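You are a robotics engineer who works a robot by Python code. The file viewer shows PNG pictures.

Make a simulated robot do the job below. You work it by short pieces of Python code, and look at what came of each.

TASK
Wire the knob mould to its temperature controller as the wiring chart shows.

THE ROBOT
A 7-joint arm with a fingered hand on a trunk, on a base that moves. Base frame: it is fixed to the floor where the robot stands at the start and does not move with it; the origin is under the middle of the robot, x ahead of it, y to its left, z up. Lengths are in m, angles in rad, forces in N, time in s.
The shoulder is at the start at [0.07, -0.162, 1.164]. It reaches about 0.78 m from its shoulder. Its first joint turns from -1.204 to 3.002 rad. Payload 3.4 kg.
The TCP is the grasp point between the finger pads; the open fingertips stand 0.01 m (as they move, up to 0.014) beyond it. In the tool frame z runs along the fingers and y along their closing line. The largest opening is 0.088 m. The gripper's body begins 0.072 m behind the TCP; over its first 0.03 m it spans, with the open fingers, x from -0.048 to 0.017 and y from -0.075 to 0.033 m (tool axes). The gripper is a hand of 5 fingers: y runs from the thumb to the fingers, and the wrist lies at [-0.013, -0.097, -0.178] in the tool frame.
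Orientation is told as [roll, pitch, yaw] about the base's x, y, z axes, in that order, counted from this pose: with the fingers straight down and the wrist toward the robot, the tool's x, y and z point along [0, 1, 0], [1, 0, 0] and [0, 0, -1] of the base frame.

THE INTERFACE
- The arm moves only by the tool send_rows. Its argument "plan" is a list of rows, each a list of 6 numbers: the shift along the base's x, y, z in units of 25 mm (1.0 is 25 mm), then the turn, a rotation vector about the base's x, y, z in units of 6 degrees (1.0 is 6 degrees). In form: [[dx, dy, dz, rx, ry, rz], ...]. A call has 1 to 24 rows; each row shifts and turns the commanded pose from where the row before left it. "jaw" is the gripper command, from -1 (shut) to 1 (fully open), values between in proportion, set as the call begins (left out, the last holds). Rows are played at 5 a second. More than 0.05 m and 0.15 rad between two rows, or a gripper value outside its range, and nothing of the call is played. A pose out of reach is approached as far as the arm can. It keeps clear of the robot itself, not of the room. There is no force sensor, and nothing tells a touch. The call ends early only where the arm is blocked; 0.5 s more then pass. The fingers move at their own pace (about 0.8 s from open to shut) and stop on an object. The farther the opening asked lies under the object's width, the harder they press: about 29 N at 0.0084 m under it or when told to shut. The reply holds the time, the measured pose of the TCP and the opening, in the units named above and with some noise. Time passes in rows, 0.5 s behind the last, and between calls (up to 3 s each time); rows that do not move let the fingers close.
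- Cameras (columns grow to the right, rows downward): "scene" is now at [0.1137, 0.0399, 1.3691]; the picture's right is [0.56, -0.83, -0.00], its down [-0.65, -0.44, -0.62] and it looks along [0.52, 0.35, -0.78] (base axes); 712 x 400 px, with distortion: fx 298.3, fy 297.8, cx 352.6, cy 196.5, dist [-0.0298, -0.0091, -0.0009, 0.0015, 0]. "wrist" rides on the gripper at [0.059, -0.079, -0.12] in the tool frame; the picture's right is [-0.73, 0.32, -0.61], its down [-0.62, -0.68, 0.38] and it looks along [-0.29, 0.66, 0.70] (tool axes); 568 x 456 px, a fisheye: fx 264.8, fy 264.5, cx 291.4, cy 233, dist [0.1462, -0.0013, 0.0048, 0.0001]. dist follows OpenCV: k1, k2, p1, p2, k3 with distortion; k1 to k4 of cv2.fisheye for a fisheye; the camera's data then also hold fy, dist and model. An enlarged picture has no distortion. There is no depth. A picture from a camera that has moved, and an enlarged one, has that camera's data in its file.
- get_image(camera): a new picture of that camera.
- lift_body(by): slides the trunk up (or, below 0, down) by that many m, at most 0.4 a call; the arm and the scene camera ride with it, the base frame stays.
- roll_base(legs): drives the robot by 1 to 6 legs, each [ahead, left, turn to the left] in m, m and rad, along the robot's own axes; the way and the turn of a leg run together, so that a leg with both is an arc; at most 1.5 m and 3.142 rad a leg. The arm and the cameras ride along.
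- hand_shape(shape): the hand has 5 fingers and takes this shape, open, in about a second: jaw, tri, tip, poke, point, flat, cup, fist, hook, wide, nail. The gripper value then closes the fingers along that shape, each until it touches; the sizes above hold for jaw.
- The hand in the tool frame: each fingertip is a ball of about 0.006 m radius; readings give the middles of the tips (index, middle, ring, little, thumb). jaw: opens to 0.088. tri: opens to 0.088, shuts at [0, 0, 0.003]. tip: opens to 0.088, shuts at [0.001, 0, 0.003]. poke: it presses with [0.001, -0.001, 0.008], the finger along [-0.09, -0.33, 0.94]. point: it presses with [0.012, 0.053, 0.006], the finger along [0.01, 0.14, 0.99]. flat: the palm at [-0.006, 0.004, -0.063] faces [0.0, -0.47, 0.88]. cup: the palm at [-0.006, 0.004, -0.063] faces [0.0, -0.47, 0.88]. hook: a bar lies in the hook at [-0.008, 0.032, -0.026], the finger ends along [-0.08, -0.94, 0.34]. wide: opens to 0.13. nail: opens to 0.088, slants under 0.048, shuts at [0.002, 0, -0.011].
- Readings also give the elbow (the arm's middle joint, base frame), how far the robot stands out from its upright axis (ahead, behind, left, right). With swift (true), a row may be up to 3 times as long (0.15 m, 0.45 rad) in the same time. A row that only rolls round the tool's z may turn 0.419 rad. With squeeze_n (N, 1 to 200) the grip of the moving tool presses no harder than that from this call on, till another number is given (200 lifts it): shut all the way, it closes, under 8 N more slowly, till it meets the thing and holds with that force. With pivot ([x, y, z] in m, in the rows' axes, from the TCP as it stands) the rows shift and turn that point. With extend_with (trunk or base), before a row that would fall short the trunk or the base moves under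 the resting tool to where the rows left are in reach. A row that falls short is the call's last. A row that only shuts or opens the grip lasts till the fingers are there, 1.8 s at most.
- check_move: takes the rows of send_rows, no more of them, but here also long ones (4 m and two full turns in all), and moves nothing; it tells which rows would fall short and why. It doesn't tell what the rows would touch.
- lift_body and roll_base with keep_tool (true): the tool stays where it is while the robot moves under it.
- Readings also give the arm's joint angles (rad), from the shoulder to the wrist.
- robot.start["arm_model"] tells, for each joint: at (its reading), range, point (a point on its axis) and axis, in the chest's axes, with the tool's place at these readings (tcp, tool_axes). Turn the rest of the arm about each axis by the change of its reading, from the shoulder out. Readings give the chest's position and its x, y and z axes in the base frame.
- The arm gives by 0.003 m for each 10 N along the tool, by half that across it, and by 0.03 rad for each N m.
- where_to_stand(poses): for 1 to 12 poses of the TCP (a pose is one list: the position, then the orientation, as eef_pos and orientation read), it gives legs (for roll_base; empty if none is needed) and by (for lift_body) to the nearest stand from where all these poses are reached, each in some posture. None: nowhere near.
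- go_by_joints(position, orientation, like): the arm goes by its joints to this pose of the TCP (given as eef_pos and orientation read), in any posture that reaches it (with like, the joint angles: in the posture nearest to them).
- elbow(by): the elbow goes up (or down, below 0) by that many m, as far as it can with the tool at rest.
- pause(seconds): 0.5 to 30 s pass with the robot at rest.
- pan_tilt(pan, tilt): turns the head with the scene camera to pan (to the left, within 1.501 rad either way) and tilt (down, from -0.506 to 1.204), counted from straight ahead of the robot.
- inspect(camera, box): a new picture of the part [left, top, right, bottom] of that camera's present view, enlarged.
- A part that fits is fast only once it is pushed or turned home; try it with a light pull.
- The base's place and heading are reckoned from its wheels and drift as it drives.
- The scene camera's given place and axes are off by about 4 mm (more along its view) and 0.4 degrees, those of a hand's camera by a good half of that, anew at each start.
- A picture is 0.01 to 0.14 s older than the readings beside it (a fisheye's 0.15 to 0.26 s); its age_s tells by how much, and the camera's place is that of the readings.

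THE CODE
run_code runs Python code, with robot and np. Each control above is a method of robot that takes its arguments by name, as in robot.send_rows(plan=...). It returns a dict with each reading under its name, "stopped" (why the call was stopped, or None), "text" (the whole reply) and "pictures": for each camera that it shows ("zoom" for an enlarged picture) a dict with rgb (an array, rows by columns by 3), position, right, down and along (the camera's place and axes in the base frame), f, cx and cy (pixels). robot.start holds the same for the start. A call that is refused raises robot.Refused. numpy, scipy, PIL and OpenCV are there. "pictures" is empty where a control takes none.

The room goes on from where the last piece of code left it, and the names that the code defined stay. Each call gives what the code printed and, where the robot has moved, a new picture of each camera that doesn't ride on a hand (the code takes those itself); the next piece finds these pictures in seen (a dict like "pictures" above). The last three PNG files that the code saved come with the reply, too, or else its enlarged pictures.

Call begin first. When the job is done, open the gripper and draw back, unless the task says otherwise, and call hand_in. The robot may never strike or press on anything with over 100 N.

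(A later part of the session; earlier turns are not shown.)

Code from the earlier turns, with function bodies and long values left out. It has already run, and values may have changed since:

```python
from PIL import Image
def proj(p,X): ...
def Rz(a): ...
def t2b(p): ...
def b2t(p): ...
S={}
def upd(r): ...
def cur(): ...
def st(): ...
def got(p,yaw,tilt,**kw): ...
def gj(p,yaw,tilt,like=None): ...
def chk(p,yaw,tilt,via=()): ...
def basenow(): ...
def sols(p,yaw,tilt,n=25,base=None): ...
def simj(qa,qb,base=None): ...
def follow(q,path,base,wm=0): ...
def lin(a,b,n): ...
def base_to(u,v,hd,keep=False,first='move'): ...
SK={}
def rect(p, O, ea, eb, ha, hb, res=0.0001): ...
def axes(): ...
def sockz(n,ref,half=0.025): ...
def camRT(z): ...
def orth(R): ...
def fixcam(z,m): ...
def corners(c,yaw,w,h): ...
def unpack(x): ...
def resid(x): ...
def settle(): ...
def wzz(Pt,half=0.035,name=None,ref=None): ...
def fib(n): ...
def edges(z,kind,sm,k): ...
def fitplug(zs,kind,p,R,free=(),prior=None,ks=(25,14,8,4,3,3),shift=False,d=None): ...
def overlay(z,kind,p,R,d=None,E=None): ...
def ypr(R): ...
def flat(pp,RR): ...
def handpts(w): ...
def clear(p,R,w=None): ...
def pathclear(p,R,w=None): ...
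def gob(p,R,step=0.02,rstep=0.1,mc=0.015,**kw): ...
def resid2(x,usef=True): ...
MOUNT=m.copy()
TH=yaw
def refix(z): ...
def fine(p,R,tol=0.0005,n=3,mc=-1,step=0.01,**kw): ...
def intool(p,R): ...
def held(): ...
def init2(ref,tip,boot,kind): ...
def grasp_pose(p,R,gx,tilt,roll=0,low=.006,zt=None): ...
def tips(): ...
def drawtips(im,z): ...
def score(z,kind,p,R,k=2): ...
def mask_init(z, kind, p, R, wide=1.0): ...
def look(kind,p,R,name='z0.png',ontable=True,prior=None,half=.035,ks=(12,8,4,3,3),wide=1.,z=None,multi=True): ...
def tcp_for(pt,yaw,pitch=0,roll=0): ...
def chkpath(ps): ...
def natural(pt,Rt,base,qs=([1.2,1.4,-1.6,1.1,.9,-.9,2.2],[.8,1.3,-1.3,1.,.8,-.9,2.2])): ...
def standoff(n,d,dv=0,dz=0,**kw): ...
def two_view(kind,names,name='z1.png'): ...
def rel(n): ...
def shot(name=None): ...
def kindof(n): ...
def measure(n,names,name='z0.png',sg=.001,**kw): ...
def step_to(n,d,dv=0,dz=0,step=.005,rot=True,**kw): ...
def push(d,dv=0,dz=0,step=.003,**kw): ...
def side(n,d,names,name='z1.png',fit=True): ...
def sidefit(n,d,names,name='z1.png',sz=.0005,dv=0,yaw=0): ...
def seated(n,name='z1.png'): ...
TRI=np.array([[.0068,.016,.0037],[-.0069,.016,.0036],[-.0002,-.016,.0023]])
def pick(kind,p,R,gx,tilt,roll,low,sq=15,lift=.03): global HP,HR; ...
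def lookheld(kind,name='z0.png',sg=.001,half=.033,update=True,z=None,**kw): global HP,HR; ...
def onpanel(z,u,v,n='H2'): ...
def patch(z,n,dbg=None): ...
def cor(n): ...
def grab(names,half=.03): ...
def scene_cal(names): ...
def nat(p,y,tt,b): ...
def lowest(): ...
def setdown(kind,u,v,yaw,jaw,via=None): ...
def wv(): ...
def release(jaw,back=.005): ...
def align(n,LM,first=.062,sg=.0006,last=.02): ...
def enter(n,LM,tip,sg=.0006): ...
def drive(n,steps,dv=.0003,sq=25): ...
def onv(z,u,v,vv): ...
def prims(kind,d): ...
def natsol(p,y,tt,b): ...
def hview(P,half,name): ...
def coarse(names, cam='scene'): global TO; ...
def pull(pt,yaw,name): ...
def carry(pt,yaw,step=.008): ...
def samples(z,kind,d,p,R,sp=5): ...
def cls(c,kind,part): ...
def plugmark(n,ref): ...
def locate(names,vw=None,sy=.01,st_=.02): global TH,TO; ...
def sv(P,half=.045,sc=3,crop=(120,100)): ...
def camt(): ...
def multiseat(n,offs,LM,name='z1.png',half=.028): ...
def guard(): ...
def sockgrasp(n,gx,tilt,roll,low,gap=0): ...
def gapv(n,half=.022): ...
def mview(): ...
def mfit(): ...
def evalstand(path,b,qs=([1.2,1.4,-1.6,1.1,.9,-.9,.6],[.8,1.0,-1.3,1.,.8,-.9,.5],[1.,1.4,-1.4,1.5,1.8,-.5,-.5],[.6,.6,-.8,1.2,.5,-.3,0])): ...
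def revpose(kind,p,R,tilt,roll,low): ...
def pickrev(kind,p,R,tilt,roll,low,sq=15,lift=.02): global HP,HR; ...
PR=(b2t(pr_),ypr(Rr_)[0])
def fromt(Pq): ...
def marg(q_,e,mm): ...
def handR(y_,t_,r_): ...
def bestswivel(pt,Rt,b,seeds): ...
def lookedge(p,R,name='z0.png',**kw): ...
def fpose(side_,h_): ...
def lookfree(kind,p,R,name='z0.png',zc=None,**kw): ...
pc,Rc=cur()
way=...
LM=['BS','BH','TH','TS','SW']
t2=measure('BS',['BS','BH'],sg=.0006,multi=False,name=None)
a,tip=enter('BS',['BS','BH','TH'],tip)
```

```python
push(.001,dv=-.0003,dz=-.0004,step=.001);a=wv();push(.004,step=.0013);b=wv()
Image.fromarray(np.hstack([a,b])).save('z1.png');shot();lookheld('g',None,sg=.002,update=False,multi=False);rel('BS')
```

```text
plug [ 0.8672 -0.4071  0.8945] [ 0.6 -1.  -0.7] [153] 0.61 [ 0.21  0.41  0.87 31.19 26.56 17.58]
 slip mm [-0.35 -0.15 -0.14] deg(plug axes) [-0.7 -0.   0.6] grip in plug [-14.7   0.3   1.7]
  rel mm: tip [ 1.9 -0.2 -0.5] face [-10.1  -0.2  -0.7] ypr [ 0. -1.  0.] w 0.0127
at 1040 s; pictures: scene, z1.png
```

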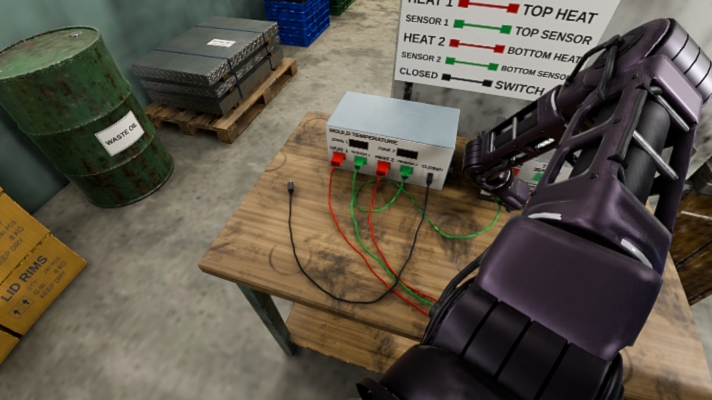

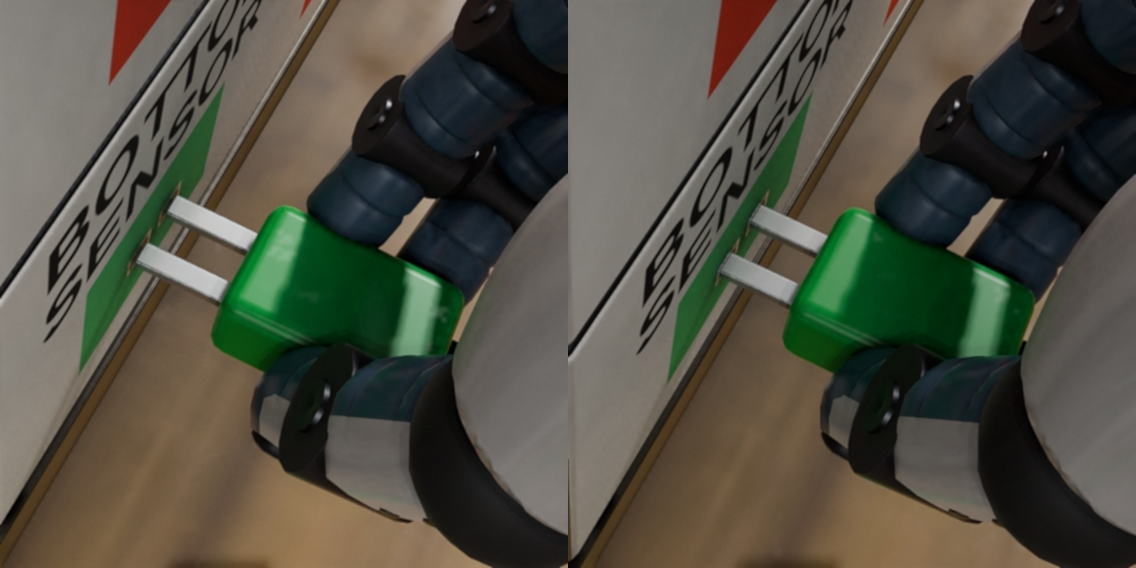

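```python
drive('BS',[.004,.004,.005],dv=.0001);print(np.array(S['fingertips'])[[0,1,4]].ravel())
```

```text
rel mm: tip [ 5.8 -0.8 -1.1] face [-6.2 -0.9 -1.2] ypr [ 0.4 -0.8  0. ] w 0.01
  rel mm: tip [ 7.3  0.6 -1.7] face [-4.7  0.5 -1.8] ypr [ 0.3 -0.6  0.1] w 0.0102
  rel mm: tip [11.9  0.  -0.1] face [-0.1 -0.1 -0.2] ypr [ 0.4 -0.7  0.1] w 0.0102
[ 0.0053  0.011   0.0032 -0.0054  0.0106  0.0015  0.0004 -0.0141  0.0015]
at 1046 s; pictures: scene, z0.png
```

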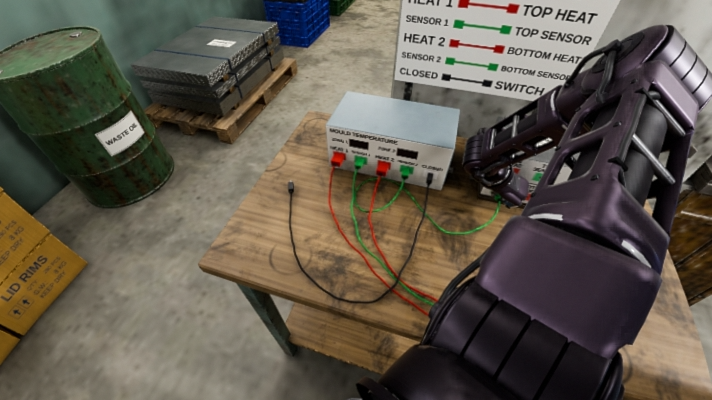

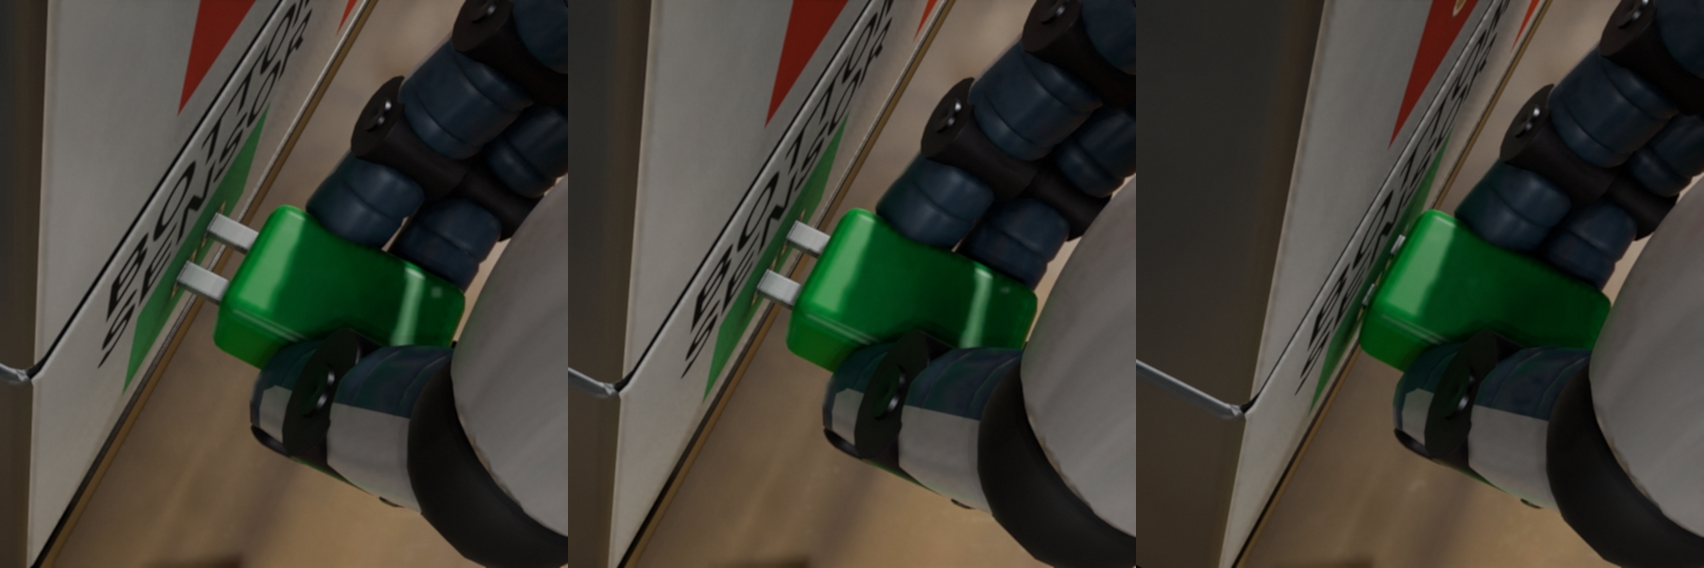

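```python
drive('BS',[.0025,.0025],dv=.0001);print(np.array(S['fingertips'])[[0,1,4]].ravel())
```

```text
rel mm: tip [14.5 -0.6 -0.6] face [ 2.5 -0.7 -0.7] ypr [ 0.4 -0.5  0.1] w 0.0101
  rel mm: tip [16.1  0.8 -1.5] face [ 4.1  0.7 -1.6] ypr [ 0.3 -0.6  0.2] w 0.0104
[ 0.0082  0.0107  0.0034 -0.007   0.011   0.0023 -0.0003 -0.0144  0.0019]
at 1049 s; pictures: scene, z0.png
```

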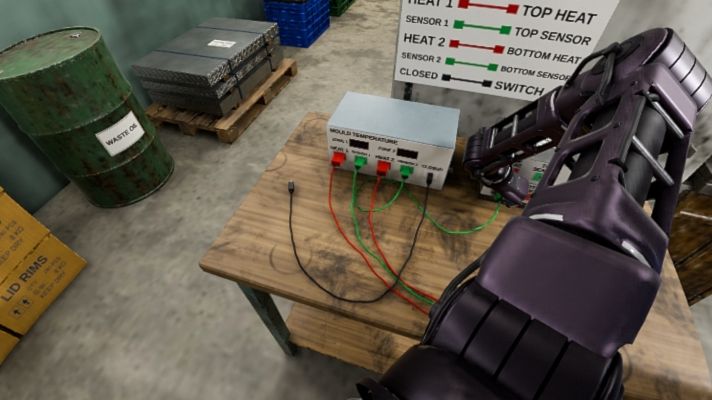

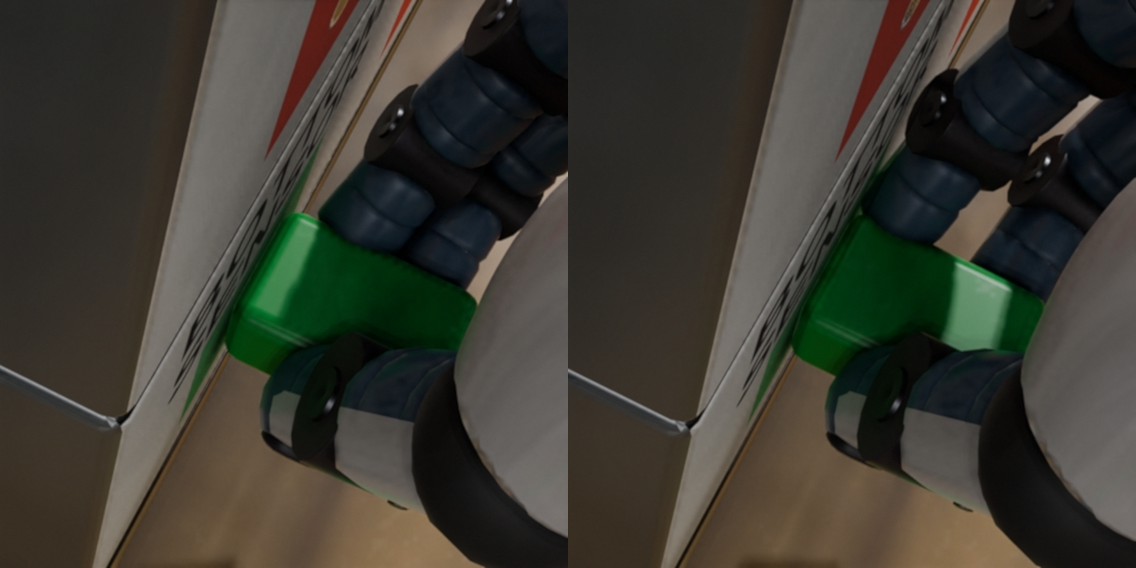

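```python
release(-.3,back=.004);locate(['BH','TH','TS','SW']);seated('BS')
```

```text
tcp(t) [ 0.7942 -0.4068  0.9349] yaw 0.9 tilt 22.3 roll -1.9 w 0.0312 q [-0.157, 2.1, -0.934, 2.072, -2.04, 1.007, 0.267] elbow [ 0.65 -0.4   1.34] stopped None
located ['BH', 'TH', 'TS', 'SW'] [] shift mm [ 0.12  1.22 -2.26] yaw -0.14 rms 0.73
BS face [-0.11  0.2  -0.18] [-1.2  2.7 -0.2] [106] 0.62 [ 0.19  0.11  0.34 26.1  16.86  6.96]
at 1057 s; pictures: scene, z1.png
```

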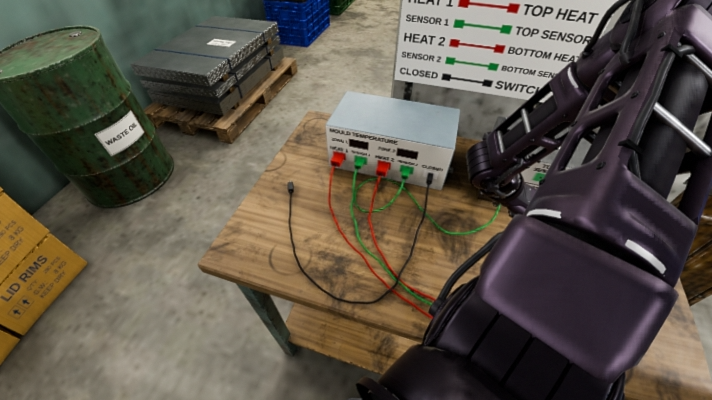

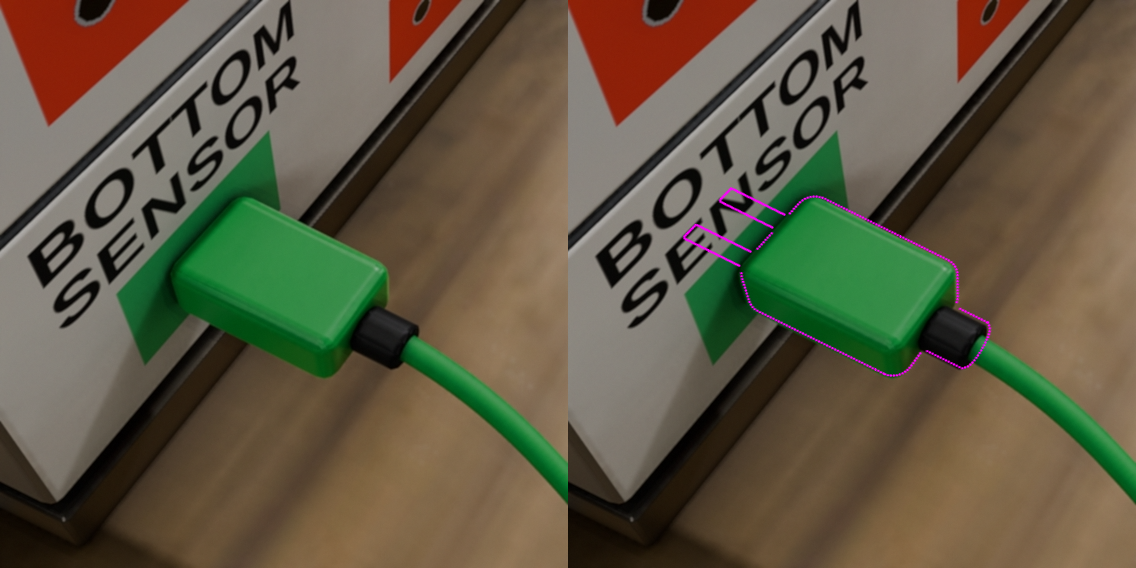

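```python
guard();TRI[:,1]=[.016,.016,-.016]
pr_,Rr_=fromt(PR);gp,gR=grasp_pose(pr_,Rr_,.018,23,2.5,.0066)
gb=sockgrasp('BH',.018,23,2.5,.0066);print(clear(*gb))
pc,Rc=cur()
if chkpath([(pc+[0,0,.01]-axes()[0]*.05,Rc),(gp+[0,0,.05],gR),(gp,gR),(gp+[0,0,.04],gR),(gb[0]-axes()[0]*.08,gb[1]),(gb[0]+axes()[0]*.01,gb[1])]):
    gob(pc+[0,0,.01]-axes()[0]*.05,Rc,jaw=0.);gob(gp+[0,0,.05],gR);settle();st();shot('z1.png');pr_,Rr_,_=look('r',pr_,Rr_,half=.045,wide=1.5)
```

```text
tip heights [11.9  6.6  9. ]
tip heights [47.  41.7 44.1]
{'ctl': (0.0877, 37), 'mould': (0.0037, 37), 'table': (0.0376, 1), 'chart': (0.1875, 37), 'wall': (0.2775, 37), 'pillar': (0.3791, 15), 'post': (0.3147, 37)}
every row is in reach

tcp(t) [ 0.7107 -0.5657  0.9132] yaw -3.6 tilt 22.7 roll 2.4 w 0.0441 q [-0.056, 2.063, -1.59, 2.143, -2.599, 0.806, 0.73] elbow [ 0.64 -0.43  1.33] stopped None
plug [ 0.7296 -0.567   0.8615] [-3.  -0.  -0.1] [134] 0.36 [ 0.16  0.22  0.54 16.24 14.43  7.82]
at 1060 s; pictures: scene, z1.png, z0.png
```

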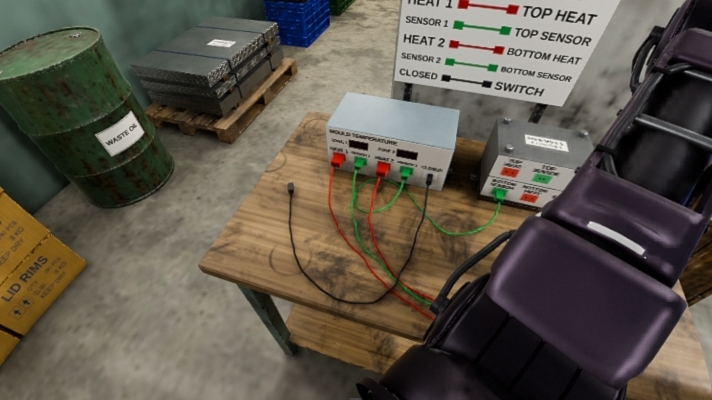

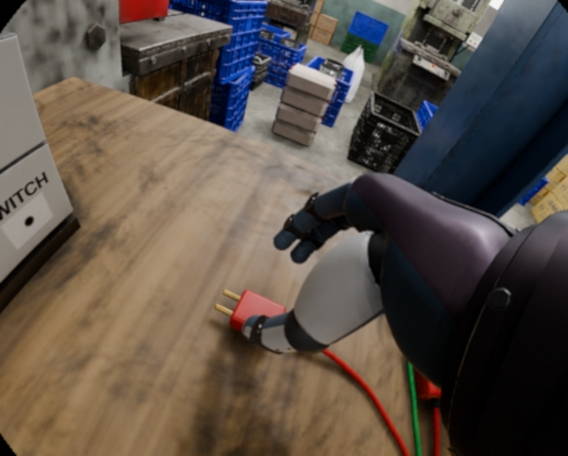

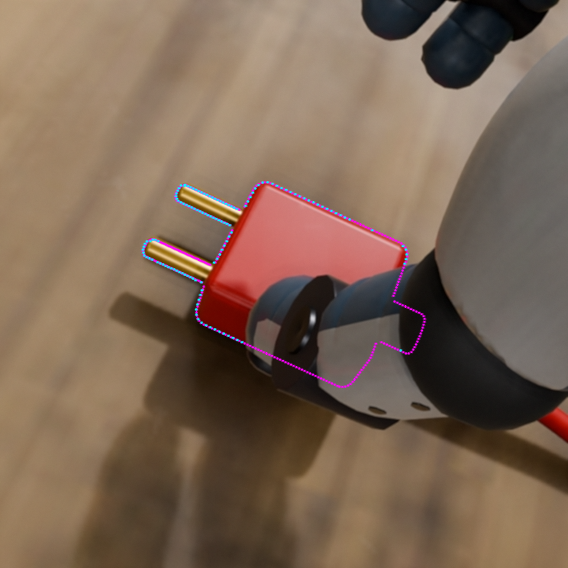

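```python
print(clear(*sockgrasp('BH',.018,27,2.5,.0066)))
pick('r',pr_,Rr_,.018,27,2.5,.0066,sq=18,lift=.03)
```

```text
tip heights [47.8 41.7 44.5]
{'ctl': (0.0894, 37), 'mould': (0.0093, 37), 'table': (0.0377, 1), 'chart': (0.1979, 37), 'wall': (0.2879, 37), 'pillar': (0.3765, 15), 'post': (0.3215, 37)}
tip heights [12.7  6.6  9.4]
plug [ 0.7274 -0.5682  0.8615] [-3.4 -0.1 -0.5] [197] 0.36 [ 0.19  0.2   0.44 10.63  8.95  6.07]
tip heights [12.7  6.6  9.4]
tcp(t) [ 0.7093 -0.5649  0.8644] yaw -3.1 tilt 27.3 roll 2.5 w 0.0441 q [-0.01, 1.869, -1.634, 2.068, -2.71, 0.963, 0.88] elbow [ 0.65 -0.45  1.28] stopped None
0.0198 [ 0.0072  0.0145  0.0036 -0.0066  0.0162  0.0026  0.0011 -0.0169  0.0021]
plug [ 0.7284 -0.5663  0.8626] [-1.5  0.1 -1.4] [202] 0.54 [ 0.15  0.17  0.33 10.35  8.46  6.3 ]
grip in plug [-18.2  -0.1   1. ]
plug [ 0.7286 -0.5677  0.892 ] [-1.5  0.5 -1.7] [213] 0.45 [0.14 0.15 0.3  9.99 7.83 5.67]
 slip mm [-0.13  0.07  0.2 ] deg(plug axes) [-0.4  0.3  0.1] grip in plug [-18.1  -0.    1.1]
0.0198
at 1068 s; pictures: scene, z0.png, z1.png, z2.png
```

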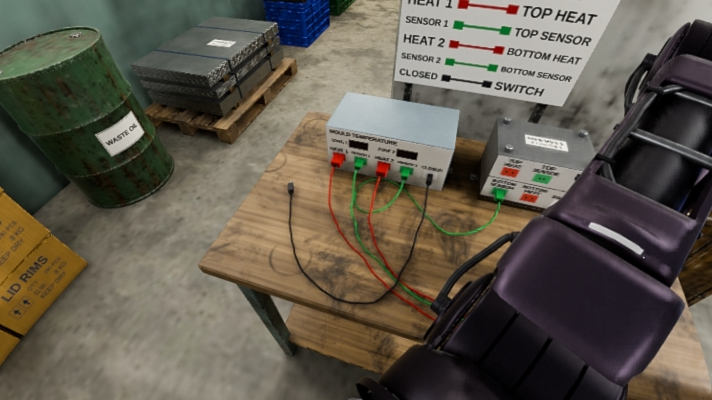

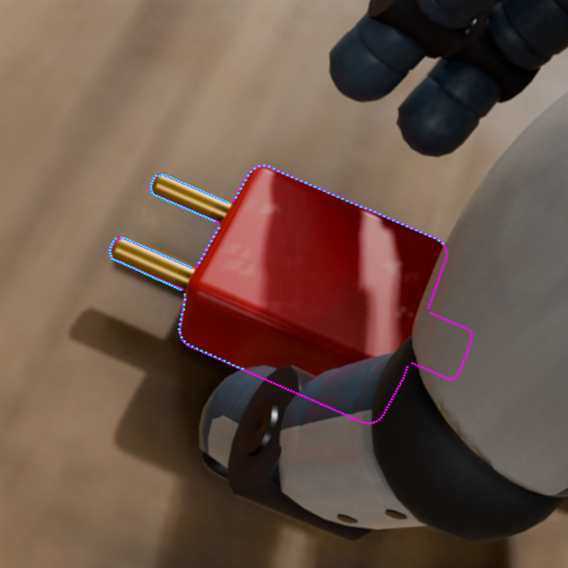

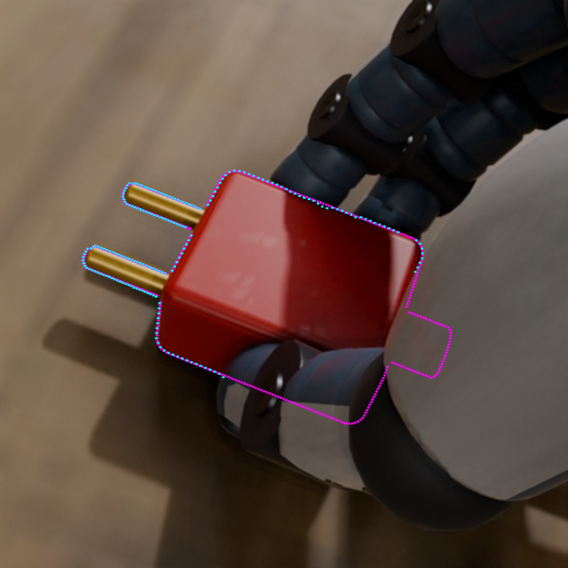

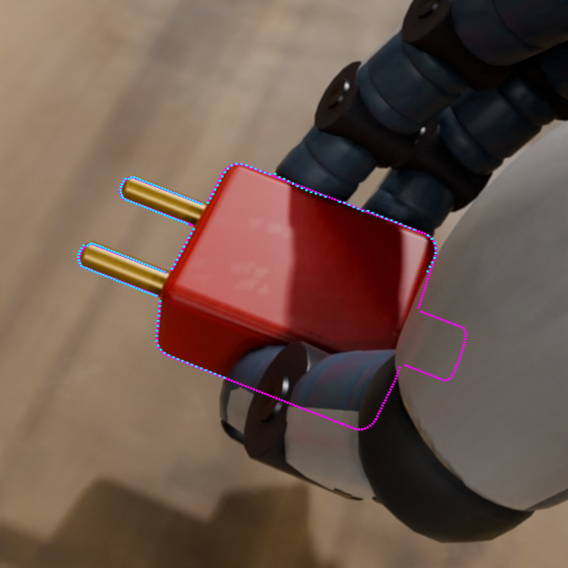

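```python
if carry([.80,-.4747,.897],0):
    LM=['BH','TS','SW','TH'];tip=align('BH',LM,last=.022)
    a,tip=enter('BH',['BH','TS','SW'],tip);Image.fromarray(a).save('z1.png')
```

```text
every row is in reach

tcp(t) [ 0.7816 -0.4737  0.899 ] yaw -2.0 tilt 27.4 roll 0.6 w 0.0186 q [-0.033, 1.96, -1.22, 2.04, -2.321, 1.04, 0.49] elbow [ 0.65 -0.43  1.3 ] stopped None
located ['BH', 'TS', 'SW'] [] shift mm [-0.91 -1.71  1.58] yaw 0.12 rms 0.91
plug [ 0.8163 -0.4748  0.895 ] [-0.8 -1.6  0.7] [215] 0.47 [0.15 0.14 0.32 9.83 7.91 5.51]
 slip mm [ 0.28  0.21 -0.17] deg(plug axes) [ 0.8 -1.5 -1. ] grip in plug [-19.4   0.6   1.1]
  rel mm: tip [-47.4  -0.3   0.2] face [-61.4  -0.1  -0.2] ypr [-0.8 -1.6  0.7] w 0.0186
located ['BH', 'TS', 'SW'] [] shift mm [0.85 0.38 0.74] yaw 0.01 rms 1.06
plug [ 0.8402 -0.4741  0.8945] [ 0.9  0.  -0.5] [219] 0.47 [0.13 0.14 0.3  9.83 7.58 5.31]
 slip mm [-0.4  -0.33 -0.03] deg(plug axes) [-0.4 -0.1  1.2] grip in plug [-18.8   0.3   0.9]
  rel mm: tip [-23.5   0.8  -0.7] face [-37.5   0.6  -0.7] ypr [ 0.9  0.  -0.5] w 0.0185
tcp(t) [ 0.8205 -0.4751  0.8981] yaw -1.0 tilt 26.2 roll 1.8 w 0.0185 q [-0.045, 1.93, -1.155, 1.878, -2.218, 1.0, 0.295] elbow [ 0.65 -0.43  1.29] stopped None
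located ['BH', 'TS', 'SW', 'TH'] [] shift mm [-1.02  2.04 -1.85] yaw -0.07 rms 1.19
plug [ 0.8564 -0.4753  0.8952] [ 0.9  0.3 -0.8] [192] 0.55 [ 0.14  0.18  0.35 12.44 10.61  8.16]
 slip mm [-0.09  0.08  0.14] deg(plug axes) [-0.2  0.3 -0.1] grip in plug [-18.8   0.3   1. ]
  rel mm: tip [-7.3 -0.4 -0.1] face [-21.3  -0.6  -0. ] ypr [ 0.9  0.3 -0.8] w 0.0185
located ['TS', 'SW'] [] shift mm [ 1.25 -1.15  0.42] yaw -0.04 rms 1.65
plug [ 0.8624 -0.4745  0.8956] [ 0.6  1.5 -1.6] [195] 0.66 [ 0.11  0.17  0.32 13.83 10.75  8.05]
 slip mm [0.8  0.04 0.39] deg(plug axes) [-0.9  1.2 -0.3] grip in plug [-19.2   0.3   1.7]
  rel mm: tip [-2.1  0.5  0.3] face [-16.1   0.3   0.4] ypr [ 0.9  0.2 -0.7] w 0.0191
at 1079 s; pictures: scene, z0.png, z1.png
```

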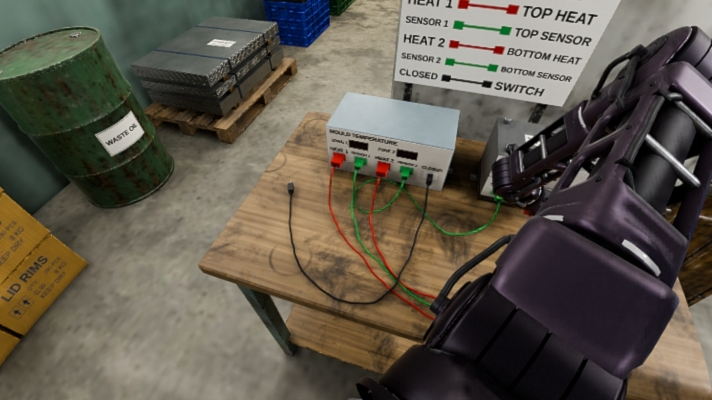

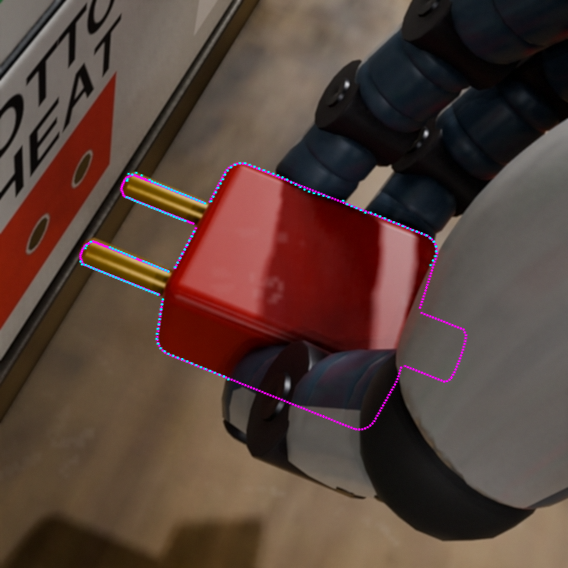

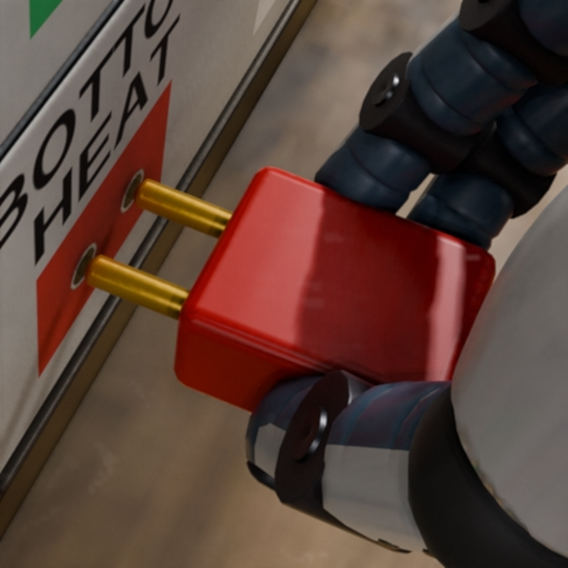

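```python
push(.002,dv=-.0001,dz=-.0002,step=.001);a=wv();push(.004,step=.0013);b=wv()
Image.fromarray(np.hstack([a,b])).save('z1.png');shot();lookheld('r',None,sg=.002,update=False,multi=False);rel('BH')
```

```text
plug [ 0.8655 -0.4755  0.8948] [-0.4  2.8 -1.3] [143] 0.61 [ 0.14  0.21  0.4  16.32 14.29 10.03]
 slip mm [0.46 0.35 0.62] deg(plug axes) [-0.7  2.5 -1.2] grip in plug [-18.7   0.7   2.1]
  rel mm: tip [ 1.1 -0.2 -0.1] face [-12.9  -0.4  -0. ] ypr [ 0.8  0.3 -0.6] w 0.0192
at 1082 s; pictures: scene, z1.png
```

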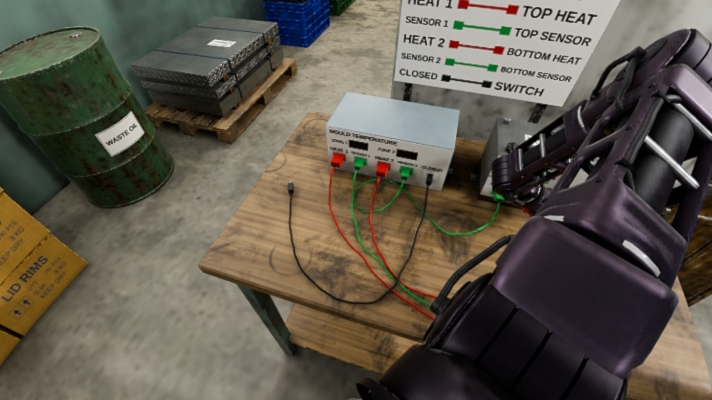

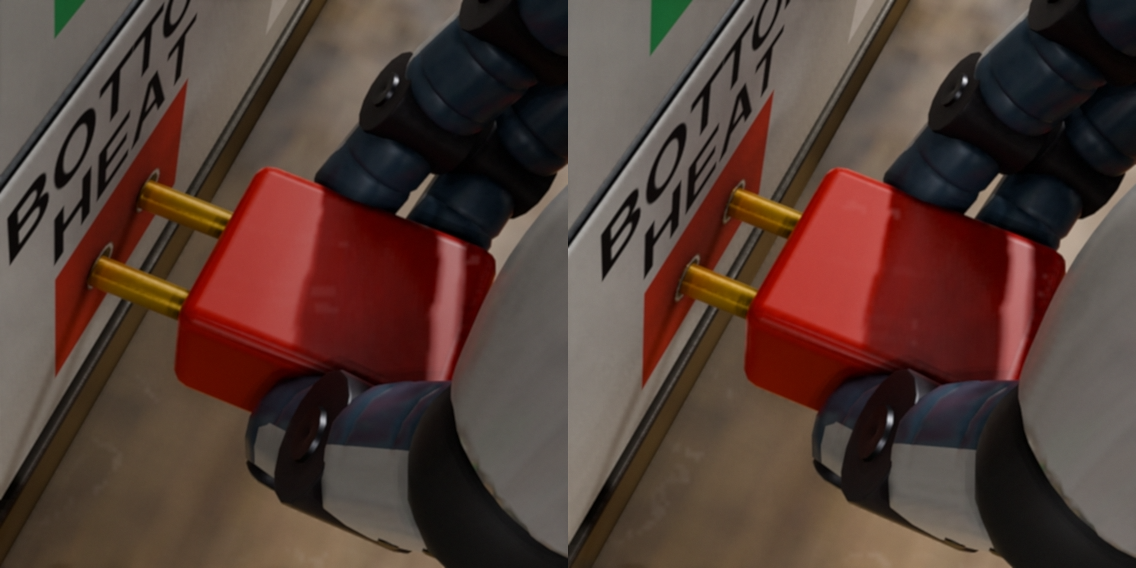

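```python
drive('BH',[.004,.005,.005],dv=.0001);print(np.array(S['fingertips'])[[0,1,4]].ravel());print(clear(*cur()))
```

```text
rel mm: tip [ 7.2 -0.3 -0.4] face [-6.8 -0.5 -0.4] ypr [ 0.9  0.2 -0.6] w 0.018
  rel mm: tip [ 8.1 -0.7 -0.2] face [-5.9 -0.9 -0. ] ypr [ 0.9  0.5 -0.6] w 0.0181
  rel mm: tip [14.  -0.6  0.3] face [ 0.  -0.8  0.4] ypr [ 0.9  0.5 -0.8] w 0.0181
[ 0.0068  0.0148  0.0024 -0.0067  0.0154  0.0027 -0.0014 -0.0169  0.0022]
{'ctl': (0.0923, 37), 'mould': (0.0079, 37), 'table': (0.0382, 1), 'chart': (0.1941, 37), 'wall': (0.2841, 37), 'pillar': (0.3755, 15), 'post': (0.3217, 37)}
at 1088 s; pictures: scene, z0.png
```

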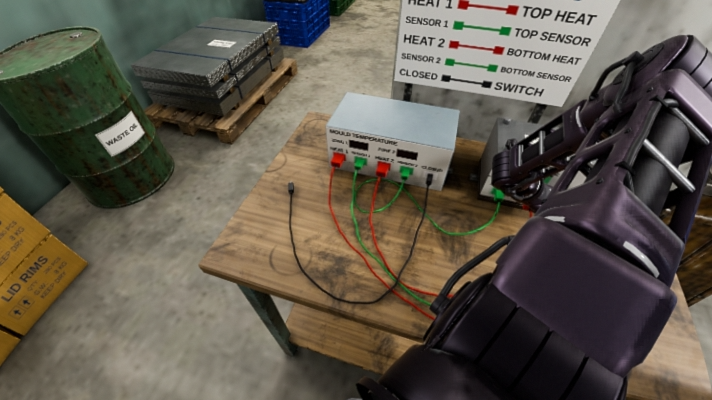

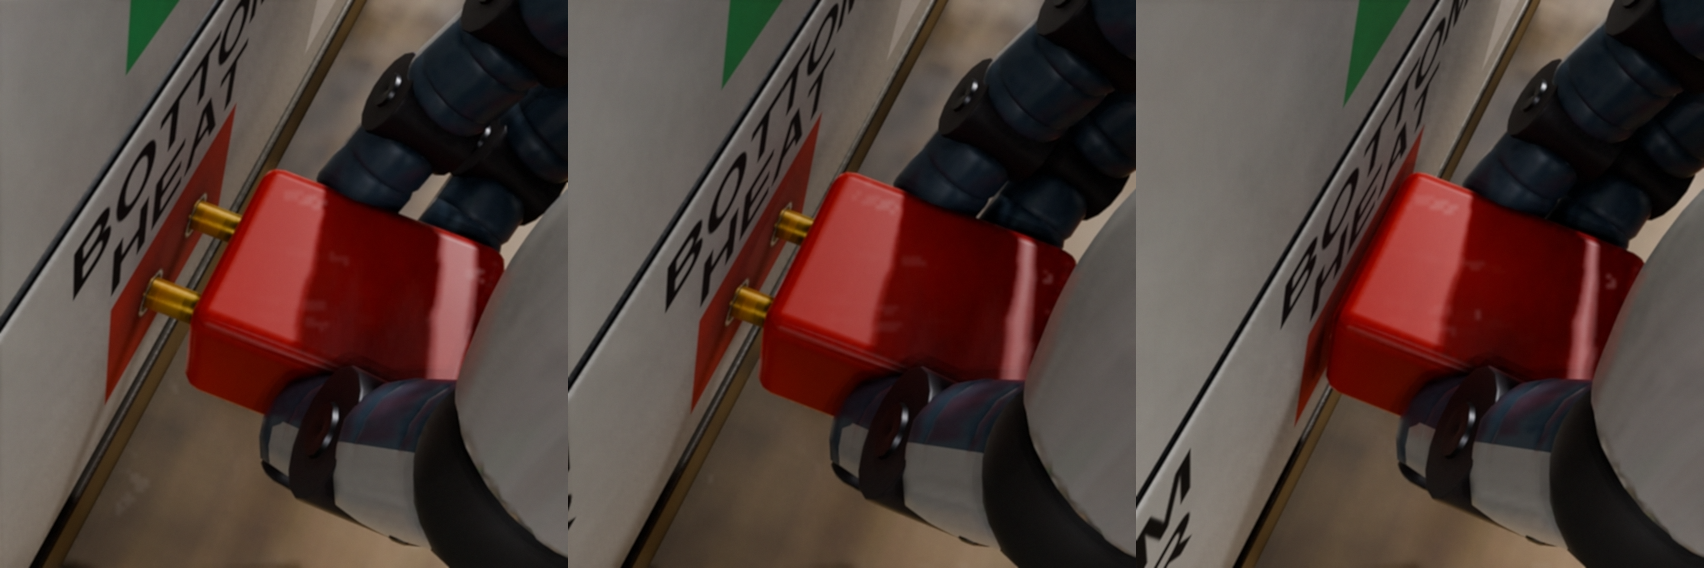

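```python
drive('BH',[.0025,.0025],dv=.0001);print(np.array(S['fingertips'])[[0,1,4]].ravel())
release(-.1,back=.005);locate(['TH','TS','SW','*BS']);seated('BH')
```

```text
rel mm: tip [15.6 -0.3  2.1] face [ 1.6 -0.5  2.2] ypr [ 0.9  0.5 -0.8] w 0.0185
  rel mm: tip [17.3 -0.4  0. ] face [ 3.3 -0.7  0.1] ypr [ 1.   0.5 -0.8] w 0.0184
[ 0.0049  0.0167  0.0028 -0.0105  0.0162  0.0026 -0.0023 -0.0173  0.0021]
tcp(t) [ 0.7894 -0.4757  0.936 ] yaw -1.0 tilt 26.2 roll 1.8 w 0.0399 q [-0.003, 2.077, -1.216, 2.068, -2.232, 1.002, 0.367] elbow [ 0.64 -0.43  1.34] stopped None
located ['TH', 'TS', 'SW'] ['*BS'] shift mm [-0.28 -0.06  0.37] yaw 0.07 rms 1.05
BH face [ 0.51 -0.03 -0.14] [ 0.2 -0.5 -0.9] [119] 0.38 [ 0.17  0.13  0.32 21.49 15.02  7.65]
at 1099 s; pictures: scene, z0.png, z1.png
```

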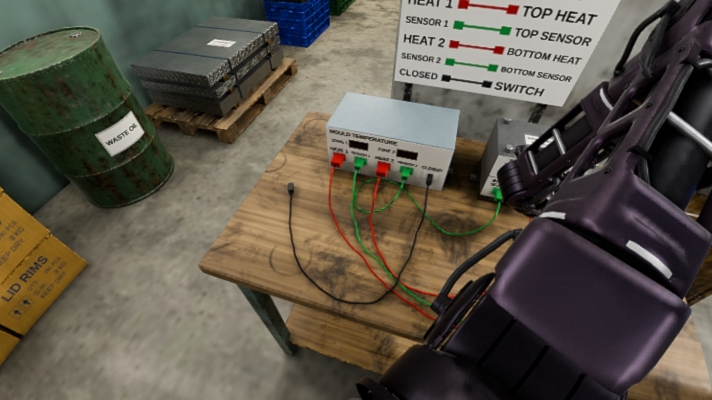

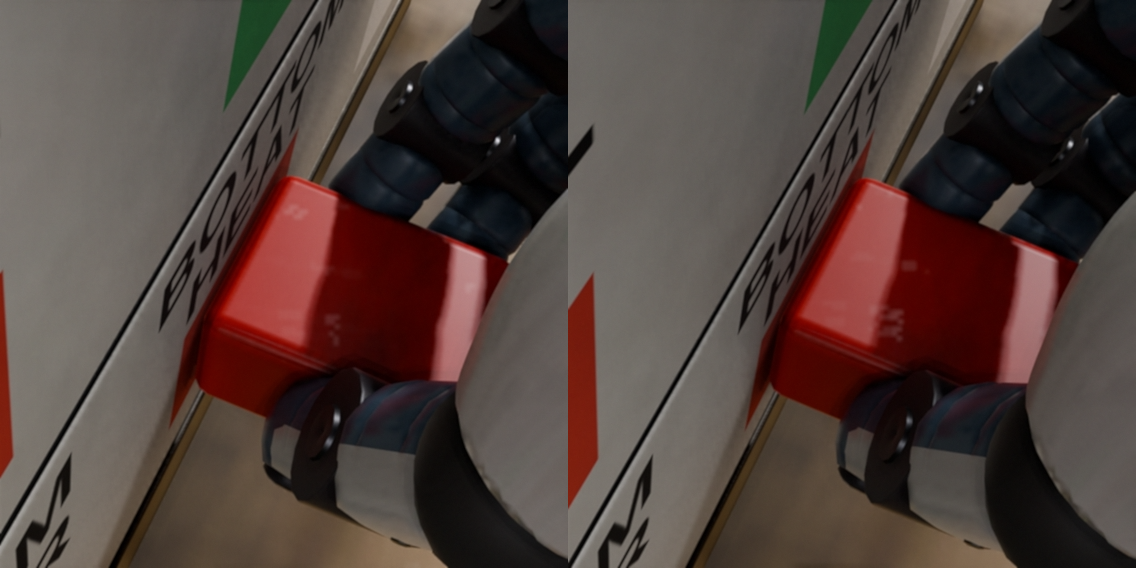

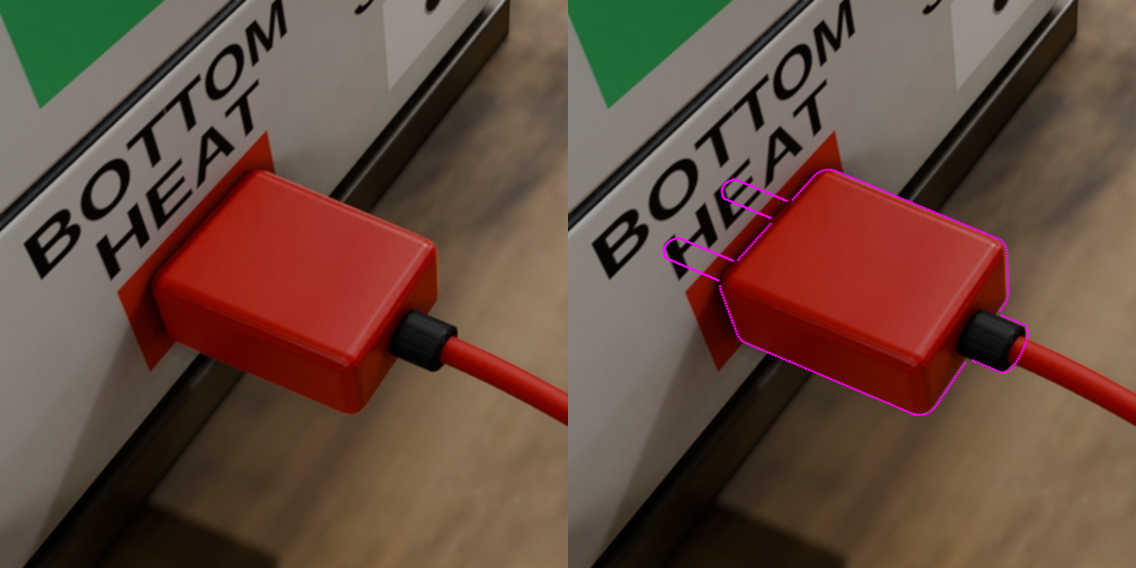

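```python
guard()
pp,RR=t2b([.70,-.45,.97]),Rz(TH)@handR(0,20,2);gob(pp,RR,jaw=-.3)
upd(robot.lift_body(by=.08));settle();st();print(basenow())
back=[([.67,-.45,1.03],320,15),([.65,-.45,1.03],270,10),([.65,-.45,1.03],220,10),([.66,-.45,1.03],175,10),([.69,-.45,1.03],130,10),([.72,-.45,1.03],80,10),([.75,-.45,1.03],40,15)]
ps=[(t2b(a_),Rz(TH)@handR(b_,c_,2)) for a_,b_,c_ in back]
chkpath(ps[:4])
q=np.array(S['joint angles']);pth=[];s0=[([.70,-.45,1.05],360,20)]+back
for (a0,y0,t0_),(a1,y1,t1) in zip(s0[:-1],s0[1:]): pth+=[(np.array(a0)*(1-s)+np.array(a1)*s,y0*(1-s)+y1*s,t0_*(1-s)+t1*s) for s in (.33,.67,1)]
o=follow(q,pth,basenow())
for k in range(2,len(o),3): print('  ',back[k//3][1],o[k][0].round(2),round(o[k][1],3),round(o[k][2],2))
```

```text
tcp(t) [ 0.6984 -0.4502  1.0503] yaw 0.3 tilt 20.2 roll 1.7 w 0.0312 q [0.019, 2.248, -1.227, 2.44, -2.222, 1.072, 0.457] elbow [ 0.61 -0.42  1.46] stopped None
(np.float64(0.21484376941520844), np.float64(-0.2807938698459451), np.float64(1.0504155117450642), np.float64(1.2910351583305346))
every row is in reach

   320 [-0.12  2.19 -1.06  2.18 -1.44  0.98  0.43] 0.0 0.33
   270 [-0.02  2.15 -1.26  1.87 -0.63  1.04  0.32] 0.0 0.37
   220 [ 0.1   2.12 -1.58  1.71  0.    1.07  0.44] 0.0 0.34
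   175 [ 0.24  2.16 -1.86  1.77  0.54  0.97  0.58] 0.0 0.4
   130 [ 0.29  2.23 -1.97  1.97  1.2   0.75  0.63] 0.0 0.34
   80 [ 0.    2.24 -1.73  2.24  2.36  0.74  0.43] 0.0 0.27
   40 [-0.74  2.35 -1.22  2.27  2.86  0.76  1.14] 0.002 0.0
at 1102 s; pictures: scene
```

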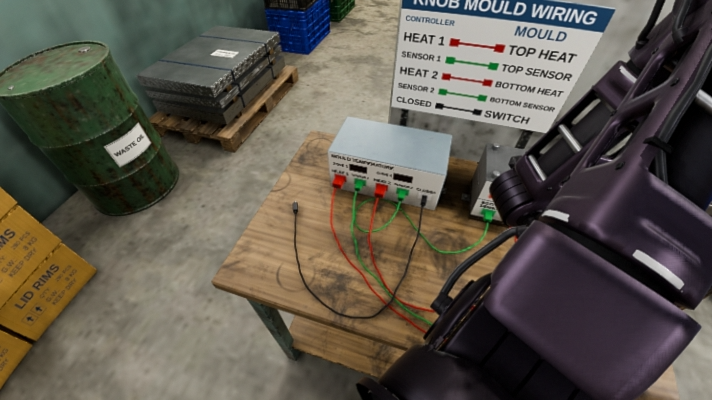

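```python
base_to(.195,.33,50,first='move');settle();st();print(basenow())
b_=basenow()
for tgt in [([.70,.12,1.05],25,20)]:
    sols(np.array(tgt[0]),tgt[1],tgt[2],n=20)
sols(np.array([.765,.105,.862]),20,22,n=20)
```

```text
base [0.1854 0.3322] 50.5 None
tcp(t) [0.639  0.0807 1.0498] yaw -9.7 tilt 20.0 roll 1.7 w 0.0312 q [0.019, 2.248, -1.227, 2.44, -2.222, 1.072, 0.457] elbow [0.56 0.12 1.46] stopped None
(np.float64(0.1889226861511446), np.float64(0.33043556125371776), np.float64(0.8777624068443747), np.float64(1.2895351583305348))
   0.14 [ 1.97  0.46  2.01  2.37 -0.42 -0.87 -1.32] [0.64 0.37 1.38]
   0.14 [-0.53  2.42 -1.12  2.37  0.1  -0.75 -2.27] [0.6  0.23 1.47]
   0.14 [ 1.58  0.3   1.92  2.37 -0.59 -1.09 -0.85] [0.63 0.43 1.28]
   0.14 [ 0.62  2.2  -1.52  2.37 -2.55  1.09 -0.2 ] [0.5  0.04 1.42]
   0.14 [ 1.1   2.21 -1.73  2.37  0.63 -1.27  2.65] [0.47 0.   1.36]
   0.53 [ 0.84  0.16  2.03  1.71 -0.38 -0.79 -0.07] [0.55 0.4  1.08]
   0.44 [ 0.43  0.05  1.63  1.71 -0.39 -0.98  0.52] [0.47 0.35 1.01]
   0.28 [ 0.05  0.1   1.25  1.71 -0.3  -1.13  1.  ] [0.42 0.26 0.99]
   0.12 [ 0.18  1.58 -1.37  1.71 -2.74  0.95  0.14] [0.6  0.09 1.27]
   0.12 [ 0.86  1.58 -2.05  1.71 -2.74  0.95  0.13] [0.6  0.09 1.27]
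   0.05 [ 0.14  0.07  1.33  1.71  2.81  1.1  -2.25] [0.43 0.29 0.99]
   0.0 [1.07 0.3  2.26 1.71 2.86 0.69 2.63] [0.6  0.4  1.14]
   0.0 [ 0.53  1.58 -1.73  1.71  0.4  -0.95 -3.  ] [0.6  0.09 1.27]
at 1107 s; pictures: scene
```

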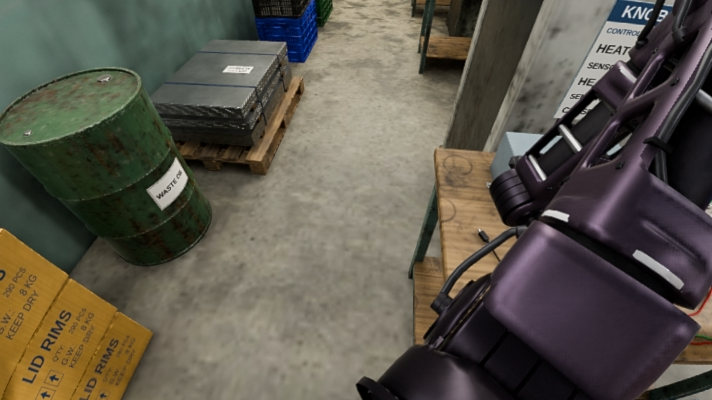

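```python
base_to(.15,.53,42,first='move');settle();st();print(basenow())
m,q=natsol([.765,.105,.862],20,22,basenow()[:3]+(1.23,));print(m,q)
m,q=natsol([.70,.14,1.08],20,20,basenow());print(m,q)
r_=gj([.70,.14,1.08],20,20,like=q);settle();st()
upd(robot.lift_body(by=float(1.23-basenow()[3])));upd(robot.pan_tilt(pan=-.7,tilt=.8));settle();st()
coarse(['H1','S1','Z1'],'scene')
```

```text
base [0.1515 0.5325] 41.8 None
tcp(t) [0.56   0.2134 1.0503] yaw -18.2 tilt 20.2 roll 1.6 w 0.0312 q [0.019, 2.248, -1.227, 2.44, -2.222, 1.072, 0.457] elbow [0.49 0.27 1.46] stopped None
(np.float64(0.1537049347745401), np.float64(0.5259098817870698), np.float64(0.7287150953905478), np.float64(1.2892351583305346))
0.24032554964959774 [ 0.9571  1.7054 -2.0803  1.2645  0.5956 -0.4227  2.7616]
0.3236982439021503 [ 1.1214  2.2419 -1.6461  1.8914  0.8729 -0.9219  2.1469]
tcp(t) [0.6994 0.1392 1.0795] yaw 20.0 tilt 19.9 roll 0.0 w 0.0312 q [1.091, 2.251, -1.632, 1.904, 0.874, -0.911, 2.162] elbow [0.37 0.16 1.36] stopped None
tcp(t) [0.6992 0.139  1.0205] yaw 20.0 tilt 19.9 roll 0.0 w 0.0312 q [1.1, 2.251, -1.632, 1.902, 0.876, -0.918, 2.154] elbow [0.37 0.16 1.31] stopped None
at 1118 s; pictures: scene, 2422_zoom.png, 2423_zoom.png, 2424_zoom.png
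```

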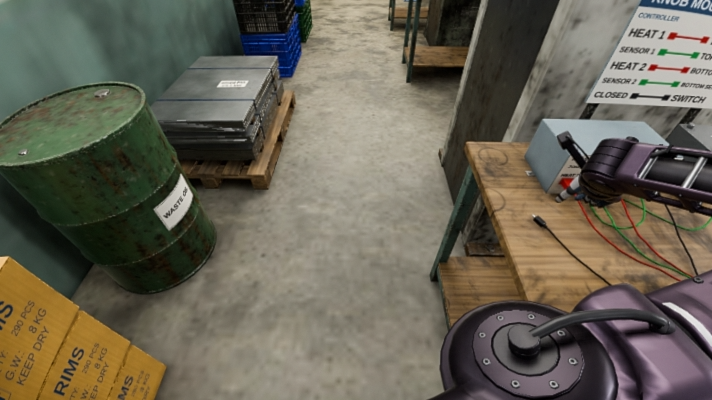

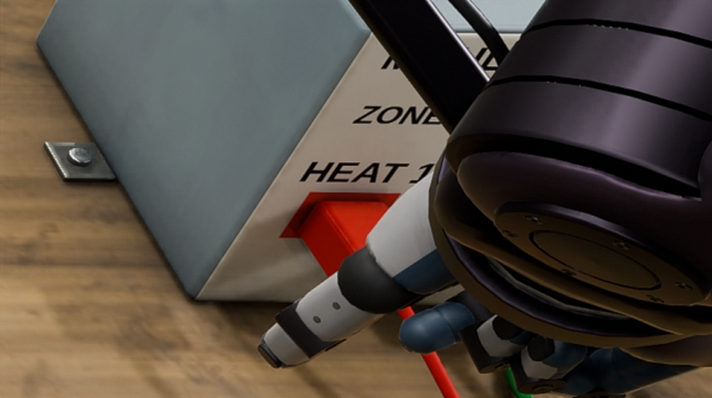

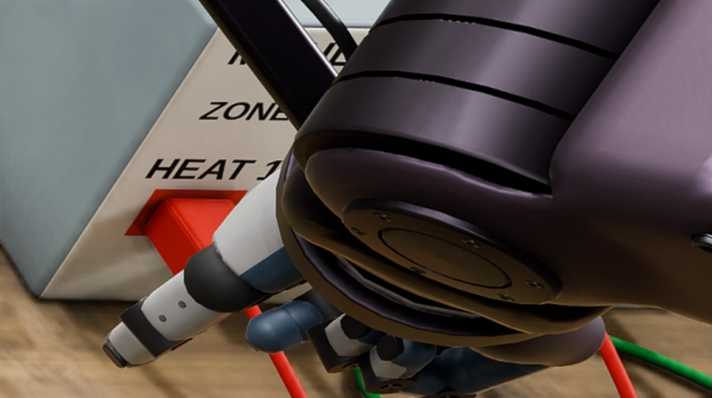

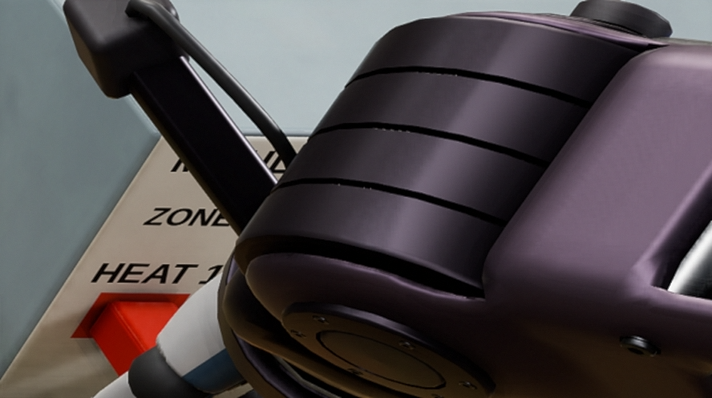

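```python
got(np.array([.735,.10,.94]),15,22);settle();st()
z=fixcam(shot('z0.png'),MOUNT)
for n in ('H1','S1','Z1','Z2'): print(n,proj(z,t2b(SK[n])))
coarse(['Z1','Z2'],'wrist')
shot('z0.png');
```

```text
tcp(t) [0.735  0.1011 0.9395] yaw 15.4 tilt 21.9 roll -0.2 w 0.0312 q [1.21, 2.032, -1.925, 1.574, 0.761, -0.74, 2.328] elbow [0.42 0.17 1.26] stopped None
H1 [[221.1622 147.4512]]
S1 [[256.5732 130.7509]]
Z1 [[262.4819  92.5707]]
Z2 [[317.7743  77.4221]]
Z1 [1.3 4.1 0. ]
Z2 [1.9 4.2 0. ]
at 1120 s; pictures: scene, z0.png
```

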